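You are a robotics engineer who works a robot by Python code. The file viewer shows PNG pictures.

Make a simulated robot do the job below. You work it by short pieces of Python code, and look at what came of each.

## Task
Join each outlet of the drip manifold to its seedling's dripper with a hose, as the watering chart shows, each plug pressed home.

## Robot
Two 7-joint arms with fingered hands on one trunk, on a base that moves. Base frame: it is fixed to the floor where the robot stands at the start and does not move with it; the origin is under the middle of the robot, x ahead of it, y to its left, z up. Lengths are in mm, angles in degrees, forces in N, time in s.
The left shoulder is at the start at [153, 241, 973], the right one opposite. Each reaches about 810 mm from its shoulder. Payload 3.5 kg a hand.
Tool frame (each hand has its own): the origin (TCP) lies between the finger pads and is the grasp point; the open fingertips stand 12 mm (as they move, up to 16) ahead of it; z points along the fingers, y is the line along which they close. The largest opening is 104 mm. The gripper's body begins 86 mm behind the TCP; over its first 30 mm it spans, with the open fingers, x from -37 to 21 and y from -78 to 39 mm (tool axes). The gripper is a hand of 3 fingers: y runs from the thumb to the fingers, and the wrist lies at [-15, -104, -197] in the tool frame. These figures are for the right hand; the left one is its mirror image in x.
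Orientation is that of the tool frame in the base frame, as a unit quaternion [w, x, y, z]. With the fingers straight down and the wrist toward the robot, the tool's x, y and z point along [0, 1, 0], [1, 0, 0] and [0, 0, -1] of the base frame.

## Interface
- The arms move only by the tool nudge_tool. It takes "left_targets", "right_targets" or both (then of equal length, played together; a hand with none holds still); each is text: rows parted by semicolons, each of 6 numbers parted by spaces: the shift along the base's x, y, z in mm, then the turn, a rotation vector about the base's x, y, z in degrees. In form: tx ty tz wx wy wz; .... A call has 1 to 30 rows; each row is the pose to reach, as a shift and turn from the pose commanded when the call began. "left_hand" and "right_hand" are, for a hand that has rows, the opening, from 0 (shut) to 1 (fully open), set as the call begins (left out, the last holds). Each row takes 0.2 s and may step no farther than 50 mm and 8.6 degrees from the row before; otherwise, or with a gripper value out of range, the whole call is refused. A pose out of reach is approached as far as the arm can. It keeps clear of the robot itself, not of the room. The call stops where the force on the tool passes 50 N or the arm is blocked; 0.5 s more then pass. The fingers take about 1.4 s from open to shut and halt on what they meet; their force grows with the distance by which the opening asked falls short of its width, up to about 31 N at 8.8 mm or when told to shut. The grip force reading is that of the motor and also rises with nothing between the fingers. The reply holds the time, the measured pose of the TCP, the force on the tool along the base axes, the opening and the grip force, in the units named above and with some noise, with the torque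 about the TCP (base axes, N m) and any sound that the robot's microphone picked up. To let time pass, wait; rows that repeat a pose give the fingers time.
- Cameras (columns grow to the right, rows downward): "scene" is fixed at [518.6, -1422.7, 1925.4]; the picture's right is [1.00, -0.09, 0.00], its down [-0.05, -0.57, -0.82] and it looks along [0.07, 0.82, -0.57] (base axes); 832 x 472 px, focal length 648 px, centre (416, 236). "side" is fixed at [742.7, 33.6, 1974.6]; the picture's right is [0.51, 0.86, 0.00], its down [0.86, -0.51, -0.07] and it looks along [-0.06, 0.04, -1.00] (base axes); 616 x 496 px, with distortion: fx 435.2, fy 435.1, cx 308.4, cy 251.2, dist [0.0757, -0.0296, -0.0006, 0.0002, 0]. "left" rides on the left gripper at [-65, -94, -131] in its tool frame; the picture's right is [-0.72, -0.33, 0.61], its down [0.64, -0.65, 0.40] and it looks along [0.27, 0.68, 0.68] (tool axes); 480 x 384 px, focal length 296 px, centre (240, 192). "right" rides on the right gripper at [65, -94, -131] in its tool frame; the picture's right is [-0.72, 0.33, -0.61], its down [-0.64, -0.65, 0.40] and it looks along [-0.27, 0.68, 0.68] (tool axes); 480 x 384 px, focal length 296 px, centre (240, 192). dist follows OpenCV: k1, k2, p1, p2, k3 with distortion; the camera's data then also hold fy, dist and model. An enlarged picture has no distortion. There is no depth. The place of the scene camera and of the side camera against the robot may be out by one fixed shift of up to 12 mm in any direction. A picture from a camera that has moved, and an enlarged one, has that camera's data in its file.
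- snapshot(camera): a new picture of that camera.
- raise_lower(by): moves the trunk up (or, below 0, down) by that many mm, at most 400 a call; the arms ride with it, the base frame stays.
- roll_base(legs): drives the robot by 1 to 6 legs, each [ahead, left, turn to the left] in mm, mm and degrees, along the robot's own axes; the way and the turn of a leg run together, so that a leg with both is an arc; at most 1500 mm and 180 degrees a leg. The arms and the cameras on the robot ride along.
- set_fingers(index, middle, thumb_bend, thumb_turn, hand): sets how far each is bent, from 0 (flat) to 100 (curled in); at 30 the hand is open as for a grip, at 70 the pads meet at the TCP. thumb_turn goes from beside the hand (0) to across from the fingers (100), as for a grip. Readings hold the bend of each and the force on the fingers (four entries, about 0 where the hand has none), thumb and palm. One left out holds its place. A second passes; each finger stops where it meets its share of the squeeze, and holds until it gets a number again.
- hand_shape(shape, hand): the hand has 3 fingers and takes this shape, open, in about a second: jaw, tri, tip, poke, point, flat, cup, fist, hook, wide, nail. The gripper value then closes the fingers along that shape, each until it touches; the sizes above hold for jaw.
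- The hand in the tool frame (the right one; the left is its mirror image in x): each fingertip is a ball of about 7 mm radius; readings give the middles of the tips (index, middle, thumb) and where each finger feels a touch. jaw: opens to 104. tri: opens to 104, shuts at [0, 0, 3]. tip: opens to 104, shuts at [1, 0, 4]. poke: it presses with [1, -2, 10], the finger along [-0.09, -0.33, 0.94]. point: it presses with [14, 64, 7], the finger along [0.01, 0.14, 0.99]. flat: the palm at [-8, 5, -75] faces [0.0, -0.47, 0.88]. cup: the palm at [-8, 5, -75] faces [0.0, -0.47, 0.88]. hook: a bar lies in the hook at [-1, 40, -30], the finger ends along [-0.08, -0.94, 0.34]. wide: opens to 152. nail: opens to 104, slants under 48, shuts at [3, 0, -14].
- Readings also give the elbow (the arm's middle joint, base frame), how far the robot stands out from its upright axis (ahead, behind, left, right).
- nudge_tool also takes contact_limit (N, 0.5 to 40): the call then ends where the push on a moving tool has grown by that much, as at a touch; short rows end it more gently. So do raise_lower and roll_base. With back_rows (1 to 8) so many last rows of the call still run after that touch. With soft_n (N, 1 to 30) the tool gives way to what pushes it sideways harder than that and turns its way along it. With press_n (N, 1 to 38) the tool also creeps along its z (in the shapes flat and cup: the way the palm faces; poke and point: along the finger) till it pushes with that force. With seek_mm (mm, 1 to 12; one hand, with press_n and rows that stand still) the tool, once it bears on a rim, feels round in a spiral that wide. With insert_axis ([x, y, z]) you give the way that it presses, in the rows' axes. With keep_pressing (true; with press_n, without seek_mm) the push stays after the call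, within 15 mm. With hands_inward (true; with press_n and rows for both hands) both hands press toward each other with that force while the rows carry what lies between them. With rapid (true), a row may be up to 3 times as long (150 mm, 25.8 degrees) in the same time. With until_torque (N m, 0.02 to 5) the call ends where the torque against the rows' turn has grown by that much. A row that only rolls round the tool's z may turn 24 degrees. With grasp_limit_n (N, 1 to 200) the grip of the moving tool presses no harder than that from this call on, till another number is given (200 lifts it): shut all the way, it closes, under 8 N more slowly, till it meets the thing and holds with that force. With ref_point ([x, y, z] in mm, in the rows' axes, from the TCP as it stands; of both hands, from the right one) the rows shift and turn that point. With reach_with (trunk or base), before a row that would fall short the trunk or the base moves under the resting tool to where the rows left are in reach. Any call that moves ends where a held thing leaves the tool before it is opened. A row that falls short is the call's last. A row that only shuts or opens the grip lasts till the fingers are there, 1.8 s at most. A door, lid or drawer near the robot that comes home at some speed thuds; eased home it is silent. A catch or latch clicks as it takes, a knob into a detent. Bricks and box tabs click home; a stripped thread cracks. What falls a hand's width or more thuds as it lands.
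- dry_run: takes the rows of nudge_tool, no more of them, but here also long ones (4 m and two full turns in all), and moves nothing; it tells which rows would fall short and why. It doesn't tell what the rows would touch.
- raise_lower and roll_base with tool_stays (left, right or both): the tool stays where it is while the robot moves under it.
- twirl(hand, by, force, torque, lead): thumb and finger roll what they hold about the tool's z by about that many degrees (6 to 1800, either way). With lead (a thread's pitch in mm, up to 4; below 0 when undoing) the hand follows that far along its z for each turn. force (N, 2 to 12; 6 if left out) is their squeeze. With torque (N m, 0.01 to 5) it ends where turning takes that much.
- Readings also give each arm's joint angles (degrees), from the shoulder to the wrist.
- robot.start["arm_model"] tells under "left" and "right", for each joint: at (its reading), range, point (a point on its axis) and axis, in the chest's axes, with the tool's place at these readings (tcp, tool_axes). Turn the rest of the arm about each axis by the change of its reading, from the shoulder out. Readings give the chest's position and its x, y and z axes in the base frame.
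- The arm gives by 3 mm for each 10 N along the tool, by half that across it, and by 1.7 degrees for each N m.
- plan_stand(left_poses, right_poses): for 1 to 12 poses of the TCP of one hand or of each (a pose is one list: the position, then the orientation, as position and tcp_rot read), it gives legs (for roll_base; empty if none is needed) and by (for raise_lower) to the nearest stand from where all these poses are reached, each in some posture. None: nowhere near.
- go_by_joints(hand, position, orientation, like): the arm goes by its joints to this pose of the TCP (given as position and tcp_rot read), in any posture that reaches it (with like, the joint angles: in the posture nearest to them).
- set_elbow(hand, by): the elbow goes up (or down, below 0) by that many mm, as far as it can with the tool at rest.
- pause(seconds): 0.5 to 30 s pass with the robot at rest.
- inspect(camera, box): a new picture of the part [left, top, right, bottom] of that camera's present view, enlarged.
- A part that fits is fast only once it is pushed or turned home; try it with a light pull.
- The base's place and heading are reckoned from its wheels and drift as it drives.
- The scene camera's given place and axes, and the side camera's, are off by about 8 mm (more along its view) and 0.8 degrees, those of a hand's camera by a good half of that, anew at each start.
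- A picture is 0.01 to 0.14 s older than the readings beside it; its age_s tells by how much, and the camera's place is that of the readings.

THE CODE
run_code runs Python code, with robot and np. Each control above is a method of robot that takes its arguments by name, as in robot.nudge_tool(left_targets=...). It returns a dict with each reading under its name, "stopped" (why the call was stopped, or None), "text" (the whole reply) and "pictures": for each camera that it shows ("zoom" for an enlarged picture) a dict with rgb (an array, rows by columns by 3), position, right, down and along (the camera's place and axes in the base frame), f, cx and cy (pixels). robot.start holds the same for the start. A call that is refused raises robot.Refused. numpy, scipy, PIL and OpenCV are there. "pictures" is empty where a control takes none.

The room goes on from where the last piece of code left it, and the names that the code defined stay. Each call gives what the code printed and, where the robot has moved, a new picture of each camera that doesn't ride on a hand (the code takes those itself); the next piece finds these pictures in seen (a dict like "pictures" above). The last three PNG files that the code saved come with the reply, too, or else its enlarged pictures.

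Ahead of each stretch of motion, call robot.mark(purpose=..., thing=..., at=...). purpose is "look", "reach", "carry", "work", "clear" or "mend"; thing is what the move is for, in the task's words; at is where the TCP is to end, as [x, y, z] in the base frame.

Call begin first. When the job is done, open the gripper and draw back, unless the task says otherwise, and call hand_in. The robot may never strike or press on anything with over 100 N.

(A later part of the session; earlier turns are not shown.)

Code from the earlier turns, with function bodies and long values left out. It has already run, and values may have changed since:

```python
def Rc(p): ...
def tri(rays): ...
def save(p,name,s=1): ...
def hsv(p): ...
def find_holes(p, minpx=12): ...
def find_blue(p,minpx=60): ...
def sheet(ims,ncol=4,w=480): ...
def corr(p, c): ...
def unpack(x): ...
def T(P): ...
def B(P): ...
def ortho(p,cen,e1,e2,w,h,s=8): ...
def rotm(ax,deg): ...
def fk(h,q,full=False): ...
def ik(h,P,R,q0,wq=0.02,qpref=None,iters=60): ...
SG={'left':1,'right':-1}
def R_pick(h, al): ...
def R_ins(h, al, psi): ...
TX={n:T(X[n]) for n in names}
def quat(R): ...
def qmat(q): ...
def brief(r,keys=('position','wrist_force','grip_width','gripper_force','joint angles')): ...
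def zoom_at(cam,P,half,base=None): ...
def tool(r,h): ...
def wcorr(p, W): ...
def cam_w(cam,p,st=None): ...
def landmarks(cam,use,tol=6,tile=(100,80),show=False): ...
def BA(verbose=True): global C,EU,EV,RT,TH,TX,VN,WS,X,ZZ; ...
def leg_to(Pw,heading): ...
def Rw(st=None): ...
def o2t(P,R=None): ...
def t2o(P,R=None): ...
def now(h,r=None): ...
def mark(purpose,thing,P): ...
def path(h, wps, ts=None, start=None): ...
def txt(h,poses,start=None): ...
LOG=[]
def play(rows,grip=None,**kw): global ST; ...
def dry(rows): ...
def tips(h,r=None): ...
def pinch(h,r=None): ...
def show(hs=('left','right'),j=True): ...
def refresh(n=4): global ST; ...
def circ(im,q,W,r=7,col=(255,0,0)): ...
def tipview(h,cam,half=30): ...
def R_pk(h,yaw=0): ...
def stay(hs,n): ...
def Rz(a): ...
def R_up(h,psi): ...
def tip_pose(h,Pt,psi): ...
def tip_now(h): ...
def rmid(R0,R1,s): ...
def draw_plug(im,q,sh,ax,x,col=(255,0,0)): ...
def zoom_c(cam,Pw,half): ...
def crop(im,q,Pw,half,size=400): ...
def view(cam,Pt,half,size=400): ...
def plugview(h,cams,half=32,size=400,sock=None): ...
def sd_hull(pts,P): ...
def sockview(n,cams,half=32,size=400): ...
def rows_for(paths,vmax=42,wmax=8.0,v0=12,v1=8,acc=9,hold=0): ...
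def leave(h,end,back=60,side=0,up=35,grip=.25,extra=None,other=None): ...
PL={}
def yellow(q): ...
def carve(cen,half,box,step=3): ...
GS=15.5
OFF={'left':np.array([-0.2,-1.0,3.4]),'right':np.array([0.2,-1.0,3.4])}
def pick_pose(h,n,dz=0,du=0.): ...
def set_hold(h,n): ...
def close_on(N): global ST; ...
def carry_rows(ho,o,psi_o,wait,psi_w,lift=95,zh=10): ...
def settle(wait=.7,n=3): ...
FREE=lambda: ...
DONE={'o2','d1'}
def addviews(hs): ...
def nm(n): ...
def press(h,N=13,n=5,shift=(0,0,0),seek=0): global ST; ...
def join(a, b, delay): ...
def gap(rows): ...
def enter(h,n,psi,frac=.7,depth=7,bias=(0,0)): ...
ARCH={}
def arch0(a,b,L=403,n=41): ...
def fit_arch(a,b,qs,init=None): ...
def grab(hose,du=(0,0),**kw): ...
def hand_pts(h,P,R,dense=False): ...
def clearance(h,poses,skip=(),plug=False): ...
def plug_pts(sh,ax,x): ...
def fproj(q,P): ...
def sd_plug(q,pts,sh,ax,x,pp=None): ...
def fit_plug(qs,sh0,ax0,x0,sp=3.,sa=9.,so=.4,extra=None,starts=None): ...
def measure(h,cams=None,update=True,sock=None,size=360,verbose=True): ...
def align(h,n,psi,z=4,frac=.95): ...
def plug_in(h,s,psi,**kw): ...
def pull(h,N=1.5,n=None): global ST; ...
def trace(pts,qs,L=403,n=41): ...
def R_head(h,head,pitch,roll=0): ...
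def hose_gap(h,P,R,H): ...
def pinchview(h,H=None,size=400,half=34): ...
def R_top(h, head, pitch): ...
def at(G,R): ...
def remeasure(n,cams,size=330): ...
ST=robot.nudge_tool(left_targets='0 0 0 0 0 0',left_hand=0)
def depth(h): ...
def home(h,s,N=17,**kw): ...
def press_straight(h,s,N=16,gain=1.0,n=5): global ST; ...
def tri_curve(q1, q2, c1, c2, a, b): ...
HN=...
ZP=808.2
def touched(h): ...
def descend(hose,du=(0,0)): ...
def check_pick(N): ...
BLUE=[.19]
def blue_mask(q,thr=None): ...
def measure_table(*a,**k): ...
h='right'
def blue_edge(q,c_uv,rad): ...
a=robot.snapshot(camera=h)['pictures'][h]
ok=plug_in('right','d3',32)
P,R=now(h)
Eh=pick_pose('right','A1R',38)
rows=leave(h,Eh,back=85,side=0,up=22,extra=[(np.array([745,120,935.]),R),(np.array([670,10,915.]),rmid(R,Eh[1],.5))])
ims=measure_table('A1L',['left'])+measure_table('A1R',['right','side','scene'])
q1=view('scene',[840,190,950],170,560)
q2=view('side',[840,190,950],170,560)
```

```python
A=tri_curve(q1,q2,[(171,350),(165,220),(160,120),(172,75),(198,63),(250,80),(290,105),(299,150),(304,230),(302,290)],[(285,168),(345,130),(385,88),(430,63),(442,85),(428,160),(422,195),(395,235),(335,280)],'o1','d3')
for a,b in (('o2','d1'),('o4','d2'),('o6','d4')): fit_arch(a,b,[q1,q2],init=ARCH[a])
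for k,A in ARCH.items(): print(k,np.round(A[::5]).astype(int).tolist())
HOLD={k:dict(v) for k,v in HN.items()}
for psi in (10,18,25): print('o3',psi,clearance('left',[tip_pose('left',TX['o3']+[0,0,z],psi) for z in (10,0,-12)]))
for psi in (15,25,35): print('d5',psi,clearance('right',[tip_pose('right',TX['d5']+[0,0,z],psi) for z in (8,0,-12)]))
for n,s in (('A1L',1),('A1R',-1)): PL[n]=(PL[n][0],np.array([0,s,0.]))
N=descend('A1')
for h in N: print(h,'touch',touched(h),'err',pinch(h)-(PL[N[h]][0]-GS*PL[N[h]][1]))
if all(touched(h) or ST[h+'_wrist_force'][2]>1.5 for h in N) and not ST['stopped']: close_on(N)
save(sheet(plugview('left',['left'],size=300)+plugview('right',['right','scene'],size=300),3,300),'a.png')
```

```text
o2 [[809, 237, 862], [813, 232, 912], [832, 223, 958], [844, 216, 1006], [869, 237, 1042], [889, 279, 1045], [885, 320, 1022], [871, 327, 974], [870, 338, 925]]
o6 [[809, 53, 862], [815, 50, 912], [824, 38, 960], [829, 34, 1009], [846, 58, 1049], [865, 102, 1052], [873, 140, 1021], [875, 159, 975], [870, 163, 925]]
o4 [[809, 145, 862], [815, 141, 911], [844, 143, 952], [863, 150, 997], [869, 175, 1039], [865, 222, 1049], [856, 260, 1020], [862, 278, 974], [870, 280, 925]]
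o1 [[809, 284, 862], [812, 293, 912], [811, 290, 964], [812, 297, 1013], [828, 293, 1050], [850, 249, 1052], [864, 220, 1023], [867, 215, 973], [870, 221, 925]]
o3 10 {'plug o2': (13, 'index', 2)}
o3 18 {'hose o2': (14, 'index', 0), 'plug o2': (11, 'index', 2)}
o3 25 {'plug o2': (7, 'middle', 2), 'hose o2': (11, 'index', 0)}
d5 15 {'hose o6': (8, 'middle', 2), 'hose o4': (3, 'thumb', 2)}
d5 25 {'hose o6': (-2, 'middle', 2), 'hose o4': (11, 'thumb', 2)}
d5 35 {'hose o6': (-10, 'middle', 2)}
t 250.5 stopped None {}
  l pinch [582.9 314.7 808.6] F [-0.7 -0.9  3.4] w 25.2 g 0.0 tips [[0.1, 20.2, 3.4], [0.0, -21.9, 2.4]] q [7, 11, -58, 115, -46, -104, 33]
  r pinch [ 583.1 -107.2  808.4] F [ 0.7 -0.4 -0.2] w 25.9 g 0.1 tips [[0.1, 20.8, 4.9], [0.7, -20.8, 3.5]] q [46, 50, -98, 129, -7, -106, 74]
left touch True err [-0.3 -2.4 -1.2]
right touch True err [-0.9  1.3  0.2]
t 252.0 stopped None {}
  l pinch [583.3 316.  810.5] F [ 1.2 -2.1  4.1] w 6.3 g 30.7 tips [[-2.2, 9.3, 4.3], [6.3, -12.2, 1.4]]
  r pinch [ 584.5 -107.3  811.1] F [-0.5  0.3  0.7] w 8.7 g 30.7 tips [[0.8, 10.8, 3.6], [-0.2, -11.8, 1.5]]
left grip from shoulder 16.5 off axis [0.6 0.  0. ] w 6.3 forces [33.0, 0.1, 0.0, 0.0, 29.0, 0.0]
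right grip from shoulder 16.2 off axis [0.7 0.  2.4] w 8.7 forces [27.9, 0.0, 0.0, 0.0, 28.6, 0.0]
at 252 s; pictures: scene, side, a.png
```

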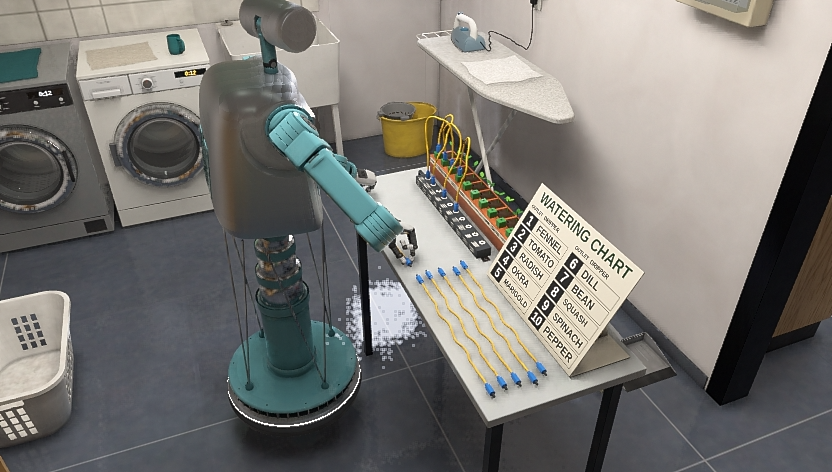

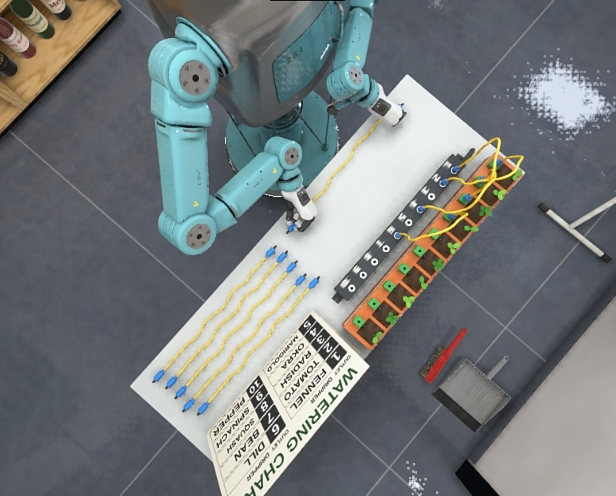

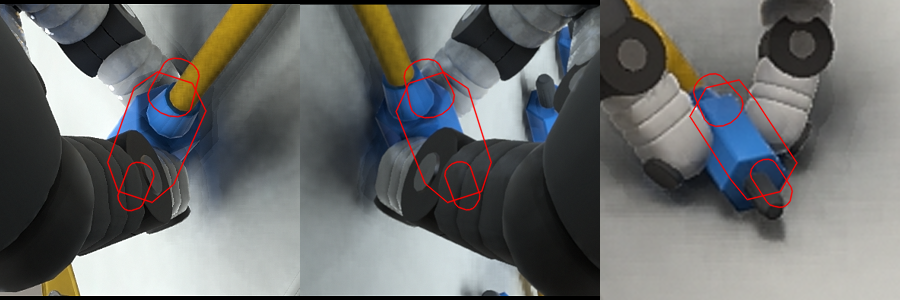

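```python
names=['carry_rows','tip_pose','measure','depth','align','plug_in','press_straight','home','pull','leave','clearance','gap','path','rows_for','play','descend','close_on','pick_pose','measure_table','set_hold','touched','settle','show']
print({k:np.round(v,1).tolist() for k,v in TX.items()})
print(HOLD); print(PL.keys()); print(DONE); print(GS,ZP,OFF)
show()
pl=robot.snapshot(camera='left')['pictures']['left']; pr=robot.snapshot(camera='right')['pictures']['right']
sc=robot.snapshot(camera='scene')['pictures']['scene']; sd=robot.snapshot(camera='side')['pictures']['side']
from PIL import Image
Image.fromarray(np.hstack([pl['rgb'],pr['rgb']])).resize((1920,768),Image.LANCZOS).save('hands.png')
Image.fromarray(sc['rgb']).resize((1664,944),Image.LANCZOS).save('scene.png')
Image.fromarray(sd['rgb']).resize((1232,992),Image.LANCZOS).save('side.png')
```

```text
{'A1L': [583.1, 319.1, 809.3], 'A1R': [583.2, -110.6, 809.3], 'A2L': [616.8, 371.8, 809.3], 'A2R': [615.3, -57.6, 809.3], 'A3L': [650.2, 346.4, 809.3], 'A3R': [652.1, -82.9, 809.2], 'A4L': [698.2, 336.5, 809.3], 'A4R': [698.3, -92.8, 809.2], 'A5L': [730.3, 319.1, 809.3], 'A5R': [731.2, -110.0, 809.2], 'B1L': [583.0, -201.7, 809.3], 'B1R': [580.3, -630.4, 809.3], 'B2L': [615.4, -192.1, 809.3], 'B2R': [615.7, -620.6, 809.3], 'B3L': [652.2, -194.6, 809.3], 'B3R': [650.7, -623.0, 809.3], 'B4L': [693.0, -205.5, 809.3], 'B4R': [687.9, -633.8, 809.4], 'B5L': [725.0, -187.3, 809.2], 'B5R': [722.0, -615.8, 809.3], 'd1': [870.3, 337.6, 892.5], 'd10': [870.2, -184.9, 892.5], 'd2': [870.2, 279.5, 892.6], 'd3': [870.2, 221.4, 892.6], 'd4': [870.2, 163.4, 892.6], 'd5': [870.2, 105.3, 892.5], 'd6': [870.2, 47.3, 892.6], 'd7': [870.2, -10.8, 892.5], 'd8': [870.2, -68.8, 892.6], 'd9': [870.2, -126.9, 892.5], 'o1': [809.1, 283.6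, 830.2], 'o10': [809.2, -130.9, 830.1], 'o2': [809.1, 237.5, 830.2], 'o3': [809.1, 191.5, 830.1], 'o4': [809.1, 145.4, 830.1], 'o5': [809.1, 99.4, 830.1], 'o6': [809.1, 53.2, 830.2], 'o7': [809.1, 7.2, 830.2], 'o8': [809.2, -38.9, 830.1], 'o9': [809.2, -84.9, 830.1]}
{'left': {'sh': array([15.2, -1.3, 12.9]), 'ax': array([ 0.8, -0. ,  0.6]), 'x': array([-0.,  1.,  0.])}, 'right': {'sh': array([-13. ,  -0.7,  12.5]), 'ax': array([-0.8, -0. ,  0.6]), 'x': array([ 0., -1., -0.])}}
dict_keys(['A4L', 'A4R', 'A3L', 'A3R', 'RL', 'A2L', 'A2R', 'A1L', 'A1R'])
{'o2', 'd1', 'o6', 'd4', 'd3', 'o1', 'o4', 'd2'}
15.5 808.2 {'left': array([-0.2, -1. ,  3.4]), 'right': array([ 0.2, -1. ,  3.4])}
t 252.0 stopped None {}
  l pinch [583.3 316.  810.5] F [ 1.2 -2.1  4.1] w 6.3 g 30.7 tips [[-2.2, 9.3, 4.3], [6.3, -12.2, 1.4]] q [7, 11, -58, 115, -46, -104, 33]
  r pinch [ 584.5 -107.3  811.1] F [-0.5  0.3  0.7] w 8.7 g 30.7 tips [[0.8, 10.8, 3.6], [-0.2, -11.8, 1.5]] q [46, 50, -98, 129, -7, -106, 74]
at 253 s; pictures: hands.png, scene.png, side.png
```

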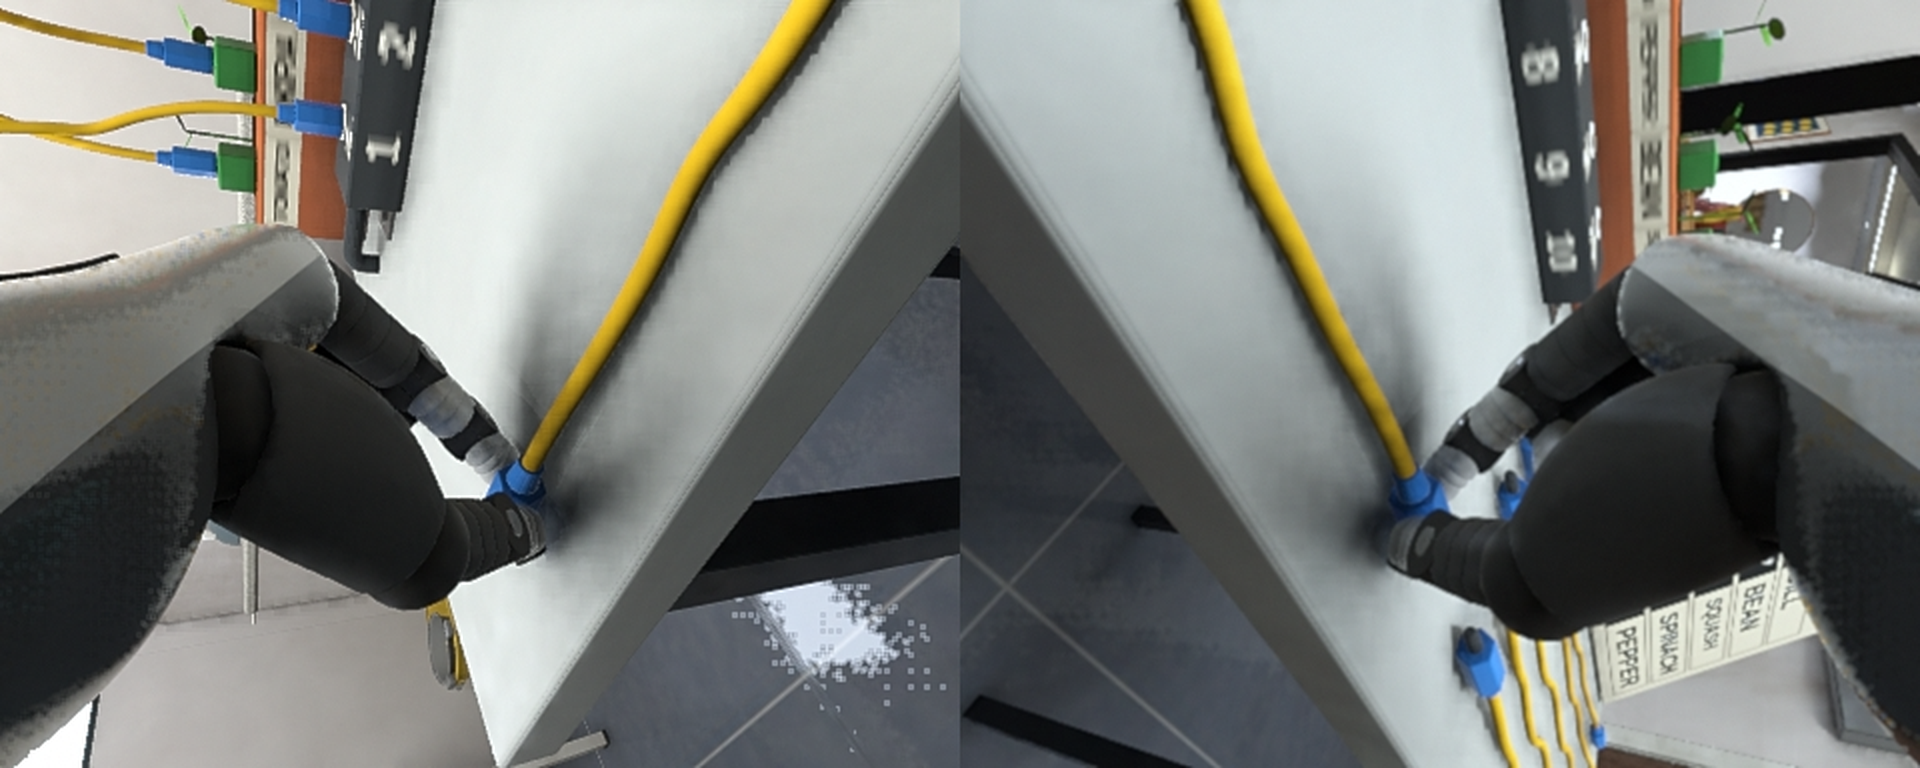

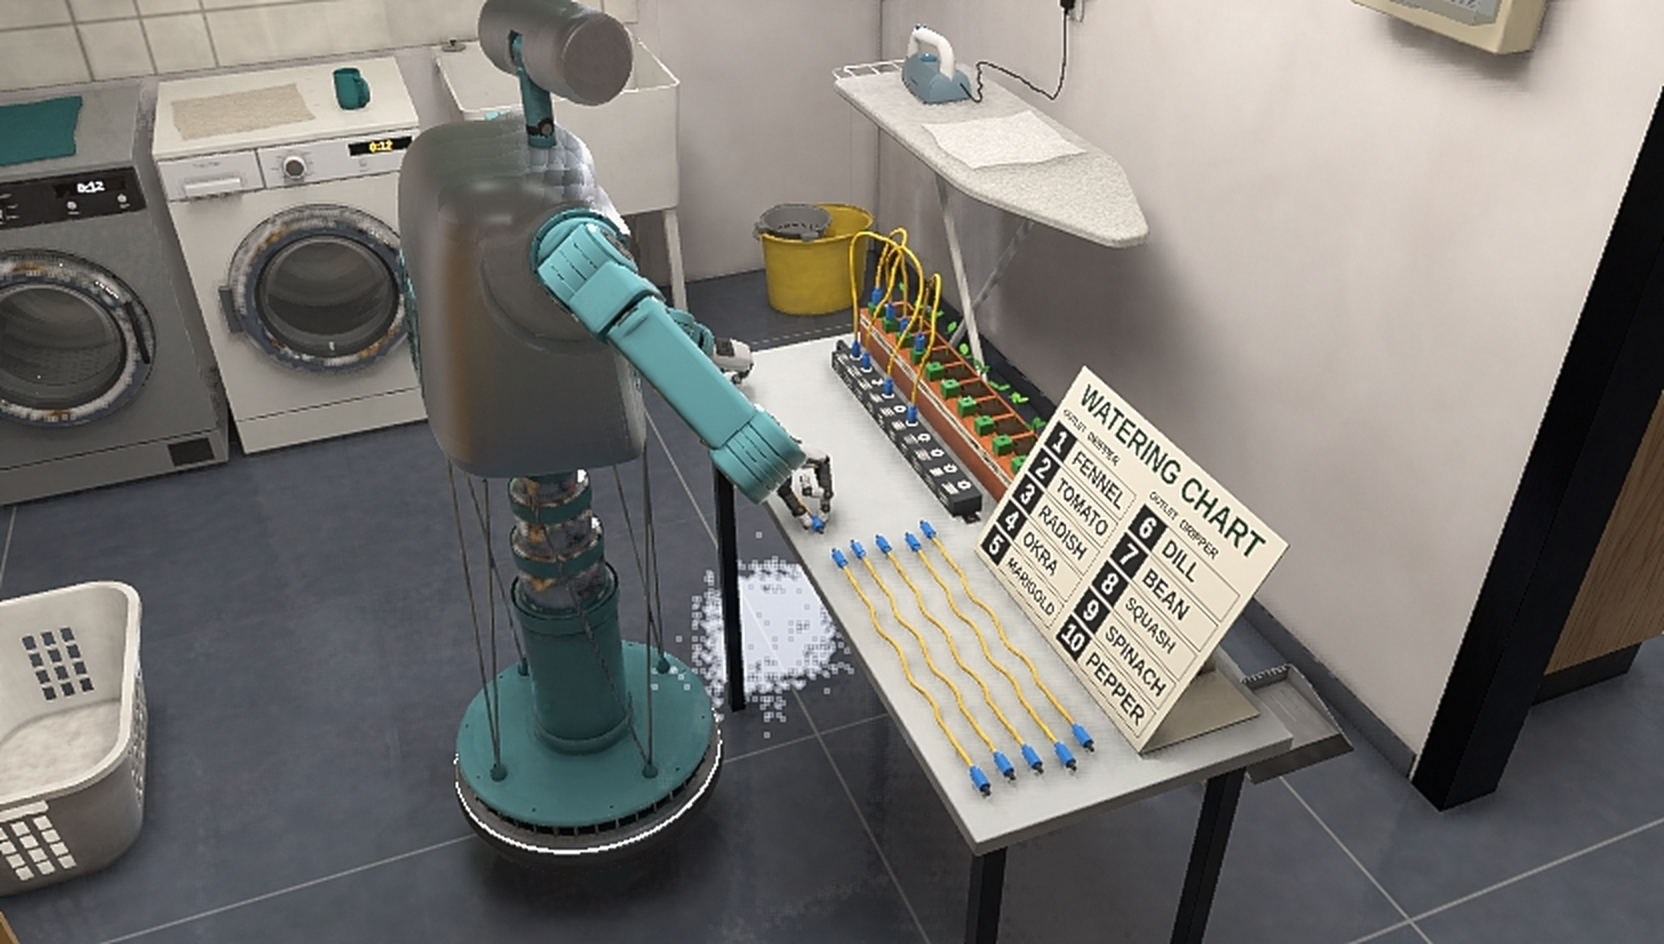

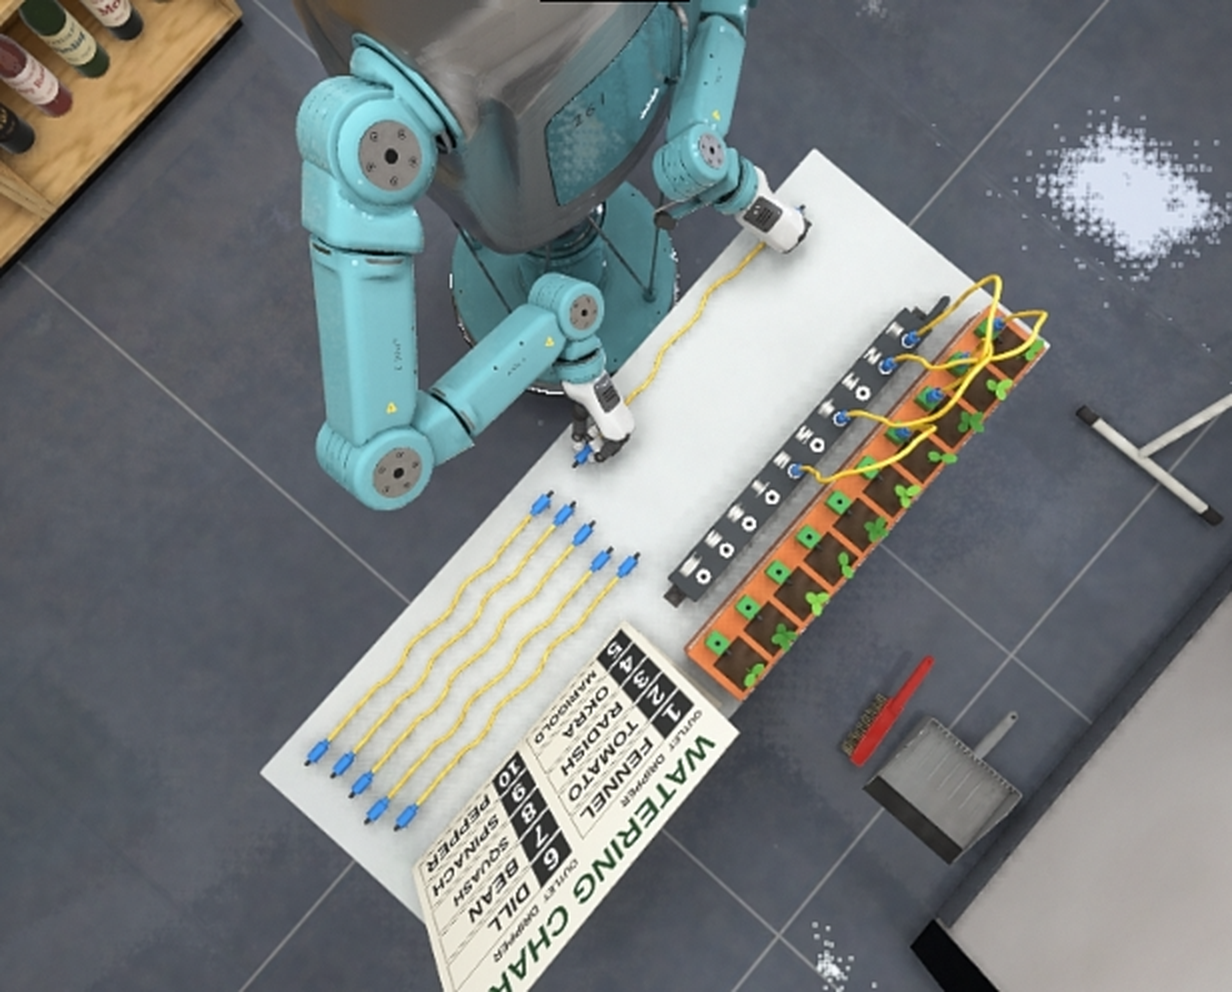

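```python
settle(.1)
H0={h:dict(HOLD[h]) for h in HOLD}
ims=[]
for h in ('left','right'):
    ims+=measure(h,size=400); depth(h); print(ST[h+'_touch'],ST[h+'_finger forces'],tips(h))
save(sheet(ims,3,400),'m.png')
ims=[]
for h in ('left','right'):
    ims+=pinchview(h)[0]
save(sheet(ims,3,400),'p.png')
```

```text
cost 113 rivals []
left views 2 shift [-5.2 -4.1  0.8] sd [0.3 0.5 0.5 1.3 1.7 3.5] offs [-0.6  0.2 -1.1  0.2] tip [581.5 340.6 809.5] axis deg [ 4.4 57.1]
left grip: from shoulder 12.2 plug ahead of tips -0.4 w 6.3
[[-0.8, 7.5, 5.0], None, [3.7, -8.6, 3.1]] [33.0, 0.1, 0.0, 0.0, 29.0, 0.0] [[ -2.2   9.3   4.3]
 [  8.3  -3.2 -51.2]
 [  6.3 -12.2   1.4]]
  cost 397 rivals [(141, 10.1), (141, 10.1)]
right views 3 shift [-0.2  2.3 -3.1] sd [0.3 0.3 0.3 0.5 0.5 1.3] offs [ 2.1  0.7 -1.5  1.4  1.8 -1.3] tip [ 582.3 -130.   796.8] axis deg [ -0.8 -52.9]
right grip: from shoulder 15.5 plug ahead of tips 3.0 w 8.7
[[0.8, 7.1, 4.6], None, [-0.3, -7.5, 3.3]] [27.9, 0.0, 0.0, 0.0, 28.6, 0.0] [[  0.8  10.8   3.6]
 [ -9.5  -2.9 -52.3]
 [ -0.2 -11.8   1.5]]
at 253 s; pictures: m.png, p.png
```

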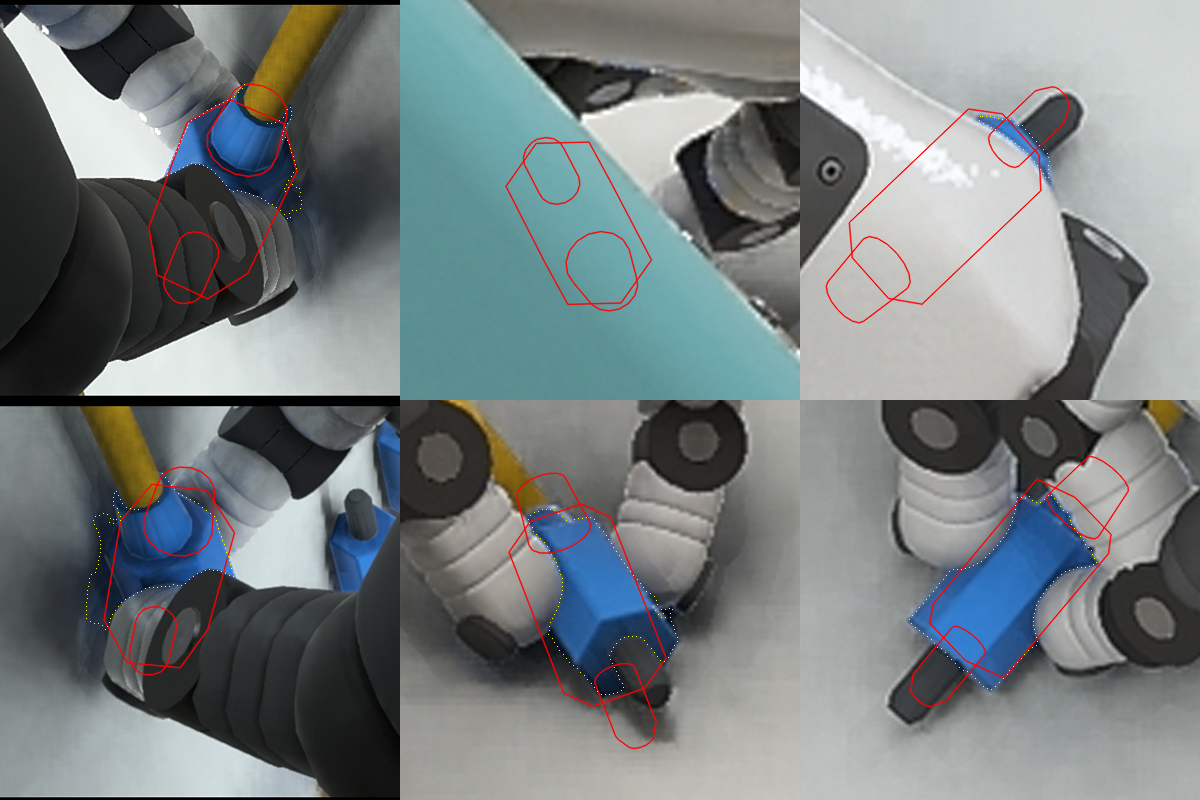

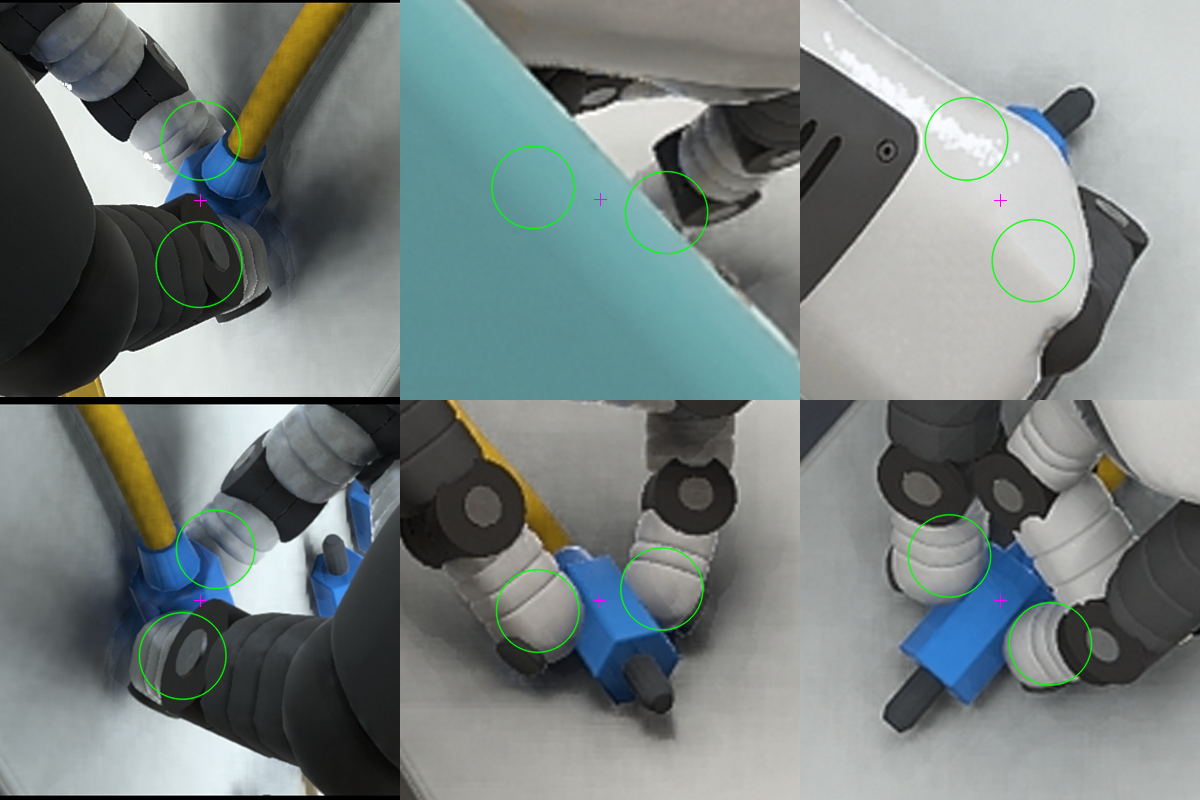

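```python
for h in H0: HOLD[h]=dict(H0[h])
BLUE[0]=.33
ims=[]
for h in ('left','right'):
    ims+=measure(h,size=400); depth(h); print(HOLD[h])
BLUE[0]=.19
save(sheet(ims,3,400),'m.png')
for l in LOG[-3:]: print(l[:1500]); print('--')
```

```text
cost 27 rivals []
left views 2 shift [-3.5 -2.9 -0.3] sd [0.3 0.5 0.5 1.2 1.4 2.7] offs [ 0.2 -0.3  0.2 -0.3] tip [584.3 341.7 808.9] axis deg [ 6.8 56.9]
left grip: from shoulder 13.4 plug ahead of tips 0.7 w 6.3
{'sh': array([12.4, -3.1, 11.6]), 'ax': array([0.8, 0.1, 0.6]), 'x': array([-0.2,  1. ,  0.1])}
  cost 161 rivals []
right views 3 shift [-1.   0.7 -2.1] sd [0.3 0.3 0.3 0.8 0.5 1.1] offs [ 0.4  0.5 -0.4  0.1  0.6 -0.7] tip [ 583.5 -133.5  806.3] axis deg [  3.8 -57.1]
right grip: from shoulder 15.8 plug ahead of tips 2.4 w 8.7
{'sh': array([-10.9,  -0.8,  14.3]), 'ax': array([-0.8,  0. ,  0.6]), 'x': array([ 0.4, -0.6,  0.6])}
time_s: 242.2
left_position: [460.9, 471.2, 846.7]
left_tcp_rot: [-0.23, 0.569, 0.766, 0.193]
left_wrist_force: [0.0, -0.2, 0.3]
left_mean force: [0.09, -0.02, 0.14]
left_ft_torque: [0.05, 0.01, -0.01]
left_grip_width: 25.1
left_gripper_force: 0.1
left_shape: tip
left_bend: [59.0, 93.0, 60.0, 100.0]
left_finger forces: [0.0, 0.0, 0.0, 0.1, 0.0, 0.0]
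left_fingertips: [[0.1, 20.2, 3.4], [8.7, -3.4, -47.1], [-0.5, -21.1, 3.0]]
left_joint angles: [8.6, 10.9, -58.2, 121.3, -45.9, -109.4, 27.9]
left_elbow: [189.6, 527.3, 932.7]
right_position: [760.6, 465.8, 909.6]
right_tcp_rot: [-0.198, 0.806, 0.356, 0.43]
right_wrist_force: [0.4, 0.4, -6.1]
right_mean force: [0.48, 0.22, -1.84]
right_ft_torque: [0.04, 0.02, 0.0]
right_grip_width: 6.4
right_gripper_force: 31.2
right_shape: tip
right_bend: [66.0, 100.0, 66.0, 100.0]
right_finger forces: [27.4, 0.1, 0.1, 0.1, 26.3, 0.0]
right_fingertips: [[1.6, 11.4, 3.6], [-8.7, -1.7, -59.1], [-2.7, -10.6, 2.2]]
right_touch: [[0.7, 7.2, 4.1], -, [-2.0, -7.6, 4.0]]
right_joint angles: [49.6, -2.8, -68.6, 71.1, -23.2, -77.5, 150.3]
right_elbow: [509.5, 132.6, 1022.1]
right joints allow a turn about the tool's z of: [80.0, -210.0]
trunk travel left (down, up): [-328.0, 426.0]
robot x, y, heading: [188.9, 239.1, 17.2]
stands out: [634.0, 240.0, 346.0, 299.0]
chest position: [226.3, 252.7, 1233.7]
chest axes: [[0.9482, 0.2991, -0.1069], [-0.3008, 0.9537, -0.0001], [0.1019, 0.0322, 0.9943]]
--
time_s: 249.2
left_position: [460.5, 471.1, 846.7]
left_tcp_rot: [-0.23, 0.569, 0.766, 0.193]
left_wrist_force: [0.0, -0.4, -0.3]
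left_ft_torque: [0.01, 0.0, 0.03]
left_grip_width: 25.1
left_gripper_force: 0.2
left_shape: tip
left_bend: [59.0, 93.0, 60.0, 100.0]
left_finger forces: [0.1, 0.1, 0.0, 0.0, 0.0, 0.1]
left_fingertips: [[0.1, 20.2, 3.4], [8.7, -3.4, -47.1], [-0.5, -21.1, 3.0]]
left_joint angles: [8.6, 11.0, -58.2, 121.3, -45.9, -109.4, 27.9]
left_elbow: [188.3, 530.1, 929.9]
right_position: [590.4, 68.1, 851.3]
right_tcp_rot: [0.253, 0.556, 0.774, -0.166]
right_wrist_force: [-0.4, -0.1, 0.0]
right_ft_torque: [-0.03, 0.0, 0.0]
right_grip_width: 25.9
right_gripper_force: 0.1
right_shape: tip
right_bend: [59.0, 93.0, 61.0, 100.0]
right_finger forces: [0.0, 0.0, 0.1, 0.0, 0.0, 0.1]
right_fingertips: [[0.1, 20.8, 4.9], [-9.3, -4.1, -46.8], [0.7, -20.8, 3.5]]
right_joint angles: [49.9, 51.7, -97.1, 135.6, -3.9, -110.4, 71.3]
right_elbow: [520.2, -137.9, 1077.9]
right joints allow a turn about the tool's z of: [10.0, -280.0]
trunk travel left (down, up): [-328.0, 426.0]
robot x, y, heading: [188.9, 239.1, 17.2]
stands out: [377.0, 240.0, 346.0, 524.0]
chest position: [225.9, 252.6, 1233.5]
chest axes: [[0.9482, 0.2991, -0.1066], [-0.3008, 0.9537, -0.0001], [0.1016, 0.0322, 0.9943]]
--
time_s: 250.5
left_position: [462.5, 468.0, 812.2]
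left_tcp_rot: [-0.234, 0.567, 0.767, 0.191]
left_wrist_force: [-0.4, -1.1, 3.4]
left_ft_torque: [0.01, 0.09, 0.02]
left_grip_width: 25.2
left_gripper_force: 0.0
left_shape: tip
left_bend: [59.0, 93.0, 60.0, 100.0]
left_finger forces: [0.0, 0.0, 0.0, 0.0, 3.8, 0.0]
left_fingertips: [[0.1, 20.2, 3.4], [8.7, -3.4, -47.1], [0.0, -21.9, 2.4]]
left_touch: [-, -, [-1.9, -24.6, 12.3]]
left_joint angles: [7.1, 11.0, -57.8, 114.7, -45.5, -104.2, 33.0]
left_elbow: [180.7, 526.2, 932.1]
right_position: [590.5, 70.2, 813.1]
right_tcp_rot: [0.251, 0.557, 0.774, -0.165]
right_wrist_force: [0.8, -0.2, -0.2]
right_ft_torque: [-0.01, 0.04, 0.01]
right_grip_width: 25.9
right_gripper_force: 0.1
right_shape: tip
right_bend: [59.0, 93.0, 61.0, 100.0]
right_finger forces: [0.1, 0.1, 0.0, 0.0, 0.6, 0.0]
right_fingertips: [[0.1, 20.8, 4.9], [-9.3, -4.1, -46.8], [0.7, -20.8, 3.5]]
right_touch: [-, -, [2.9, -25.3, 12.8]]
right_joint angles: [46.5, 49.5, -98.4, 128.7, -7.3, -106.0, 73.6]
right_elbow: [511.5, -132.9, 1062.2]
left joints allow a turn about the tool's z of: [270.0, -40.0]
right joints allow a turn about the tool's z of: [10.0, -280.0]
trunk travel left (down, up): [-328.0, 426.0]
robot x, y, heading: [188.9, 239.1, 17.2]
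stands out: [377.0, 240.0, 343.0, 516.0]
chest position: [224.8, 252.7, 1233.1]
chest axes: [[0.9483, 0.2991, -0.1063], [-0.3008, 0.9537, 0.0], [0.1014, 0.0319, 0.9943]]
--
at 253 s; pictures: m.png
```

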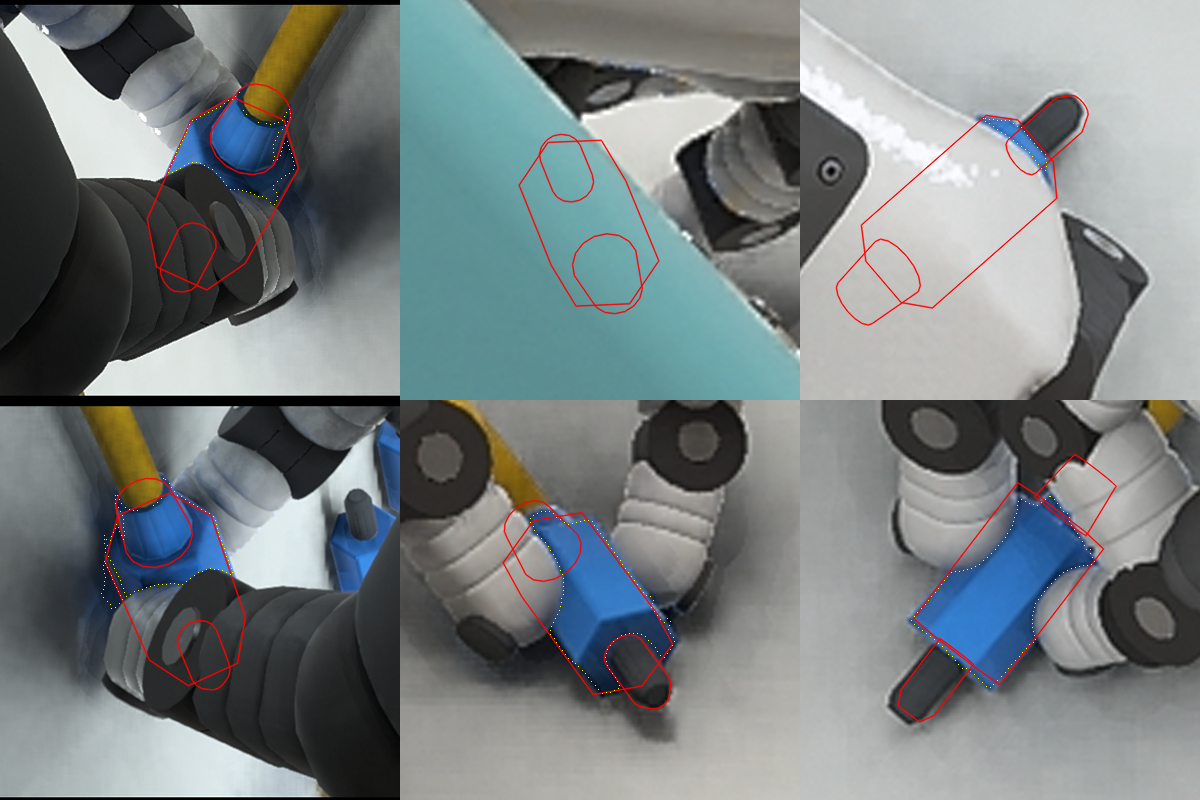

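```python
HOLD['right']=dict(H0['right'])
for psi in (10,15,20,25):
    E=tip_pose('left',TX['o3']+[0,0,10],psi); E2=tip_pose('left',TX['o3']+[0,0,-11],psi)
    print(psi,clearance('left',[E,E,E,E2]))
rows=carry_rows('left','o3',18,[748,-25,905],35,zh=10)
print(clearance('left',rows['left'],plug=True)); print(clearance('right',rows['right'],plug=True)); print(gap(rows))
print(dry(rows))
```

```text
10 {'hose o2': (13, 'index', 0), 'plug o2': (9, 'index', 3)}
15 {'plug o2': (7, 'index', 3), 'hose o2': (11, 'index', 2)}
20 {'plug o2': (6, 'index', 3), 'hose o2': (8, 'index', 0)}
25 {'plug o2': (3, 'middle', 3), 'hose o2': (6, 'index', 0)}
20 sep [417, 397, 374, 352, 330, 309, 289, 270, 248, 240]
{'hose o2': (9, 'index', 19), 'plug o2': (14, 'index', 19)}
{}
[111, 105, 96, 87, 81, 77, 75, 74, 74, 75, 78, 81, 84, 88, 90, 85, 79, 75, 77, 79]
right hand would fall short: row 8, 9 (row 8: joint 4 at its end (1 is at the shoulder); short by 5.0 mm and 3.0 degrees; another posture of the arm reaches the last pose; with reach_with the robot looks for a place from which the rows are in reach)
left fingertips at the last pose, as now bent (base frame): [[714.0, 436.0, 865.0], [658.0, 426.0, 895.0], [711.0, 413.0, 865.0]]
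right fingertips at the last pose, as now bent (base frame): [[733.0, 190.0, 933.0], [686.0, 154.0, 961.0], [714.0, 203.0, 933.0]]
at 253 s; pictures: scene, side
```

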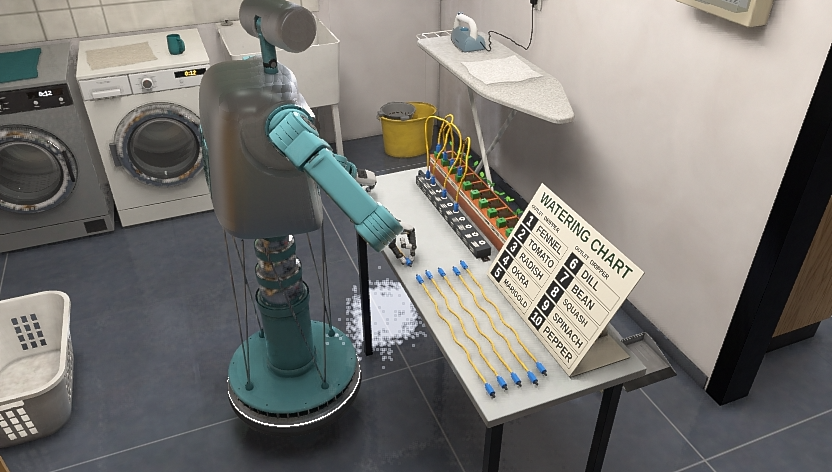

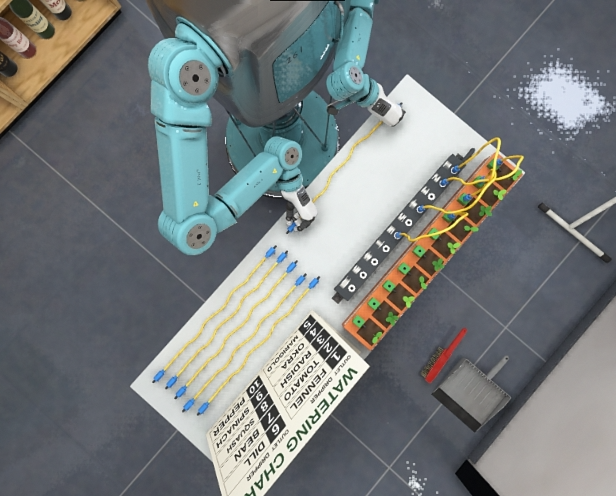

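```python
def carry_rows(ho,o,psi_o,wait,psi_w,lift=95,zh=10,fu=.25,fv=.35):
    hw='left' if ho=='right' else 'right'; paths={}
    Eo=tip_pose(ho,TX[o]+[0,0,zh],psi_o); Ew=tip_pose(hw,wait,psi_w)
    hd=np.array([np.cos(np.radians(psi_o)),-SG[ho]*np.sin(np.radians(psi_o)),0])
    for h,E in ((ho,Eo),(hw,Ew)):
        P,R=now(h); inw=np.array([0,-SG[h],0.])
        w1=(P+[2+(fu-.25)*30,0,30]+inw*4,R)
        Pm=P+(E[0]-P)*np.array([fu,fv,0])+[0,0,lift]+inw*8; w2=(Pm,rmid(R,E[1],.42))
        w3=(E[0]-hd*26+[0,0,26],E[1]) if h==ho else (E[0]+(Pm-E[0])*.1,rmid(R,E[1],.95))
        paths[h]=path(h,[w1,w2,w3,E],ts=[.09,.42,.86,1])
    rows=rows_for(paths,vmax=40,v0=8,v1=5)
    print(len(rows[ho]),'sep',[round(np.linalg.norm(a[0]-b[0])) for a,b in zip(rows['left'],rows['right'])][::2])
    return rows
rows=carry_rows('left','o3',18,[748,-25,905],35,zh=10,fu=.45,lift=80)
print(clearance('left',rows['left'],plug=True)); print(clearance('right',rows['right'],plug=True)); print(gap(rows))
print(dry(rows))
```

```text
20 sep [417, 398, 374, 353, 331, 310, 290, 270, 248, 240]
{'hose o2': (9, 'index', 19), 'plug o2': (14, 'index', 19)}
{}
[112, 105, 97, 88, 82, 79, 77, 77, 78, 79, 81, 84, 87, 90, 90, 86, 80, 74, 76, 79]
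every row is in reach
left fingertips at the last pose, as now bent (base frame): [[714.0, 436.0, 865.0], [658.0, 426.0, 895.0], [711.0, 413.0, 865.0]]
right fingertips at the last pose, as now bent (base frame): [[733.0, 190.0, 933.0], [686.0, 154.0, 961.0], [714.0, 203.0, 933.0]]
at 253 s; pictures: scene, side
```

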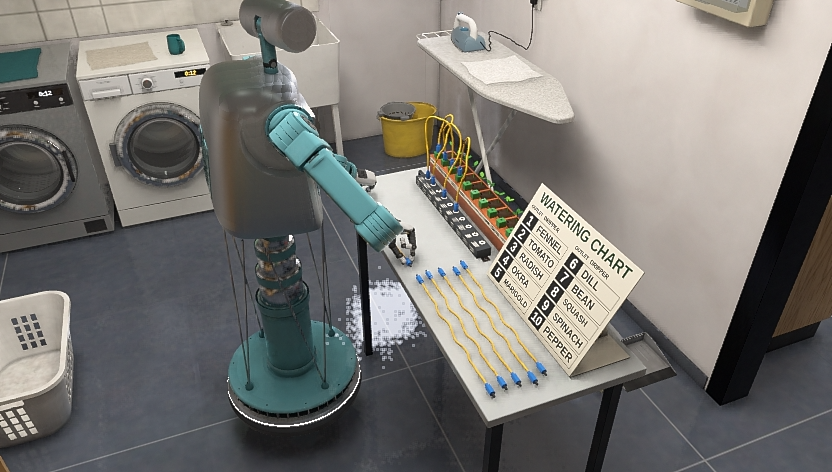

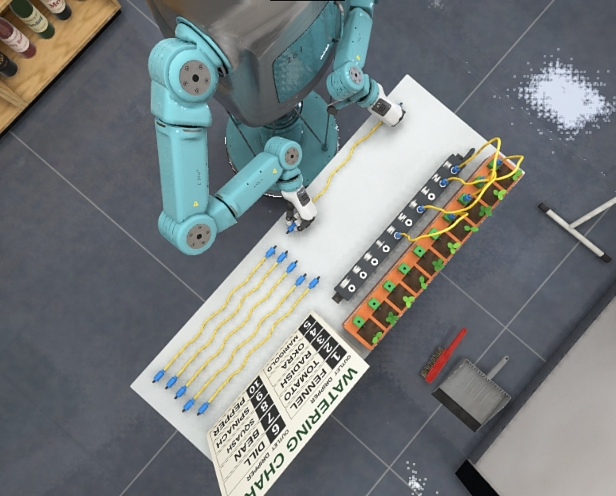

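```python
mark('carry','hose to outlet 3',rows['left'][-1][0])
play(rows); settle(); show()
ims=measure('left',sock='o3'); depth('left'); ims+=measure('right'); depth('right')
save(sheet(ims,3,400),'m.png')
```

```text
t 257.6 stopped None {}
  l pinch [809.6 193.8 864.5] F [ 0.1 -0.9  0.1] w 7.9 g 14.0 tips [[-1.2, 9.9, 4.4], [1.0, -14.5, 2.9]] q [33, -2, -57, 82, -35, -88, 150]
  r pinch [749.5 -26.5 931.9] F [0.8 0.4 0.3] w 8.5 g 30.8 tips [[0.8, 10.8, 3.6], [0.0, -10.5, 2.0]] q [37, 51, -68, 127, -17, -79, 152]
  cost 52 rivals []
left views 3 shift [ 0.2 -0.  -0.7] sd [0.3 0.5 0.5 0.4 1.1 1.3] offs [-0.5 -0.3  0.1 -0.1 -0.2  0.5] tip [-1.1 -0.8  8.1] axis deg [-0.2 -3. ]
left grip: from shoulder 15.3 plug ahead of tips -0.8 w 7.9
  cost 28 rivals [(0, 1.1), (0, 1.1)]
right views 2 shift [2.  1.9 0.2] sd [0.4 0.3 0.6 0.6 0.5 1.3] offs [ 0.1 -0.1  0.1 -0.2] tip [749.8 -24.3 904.6] axis deg [-3.8 -0.5]
right grip: from shoulder 16.5 plug ahead of tips 2.8 w 8.5
at 258 s; pictures: scene, side, m.png
```

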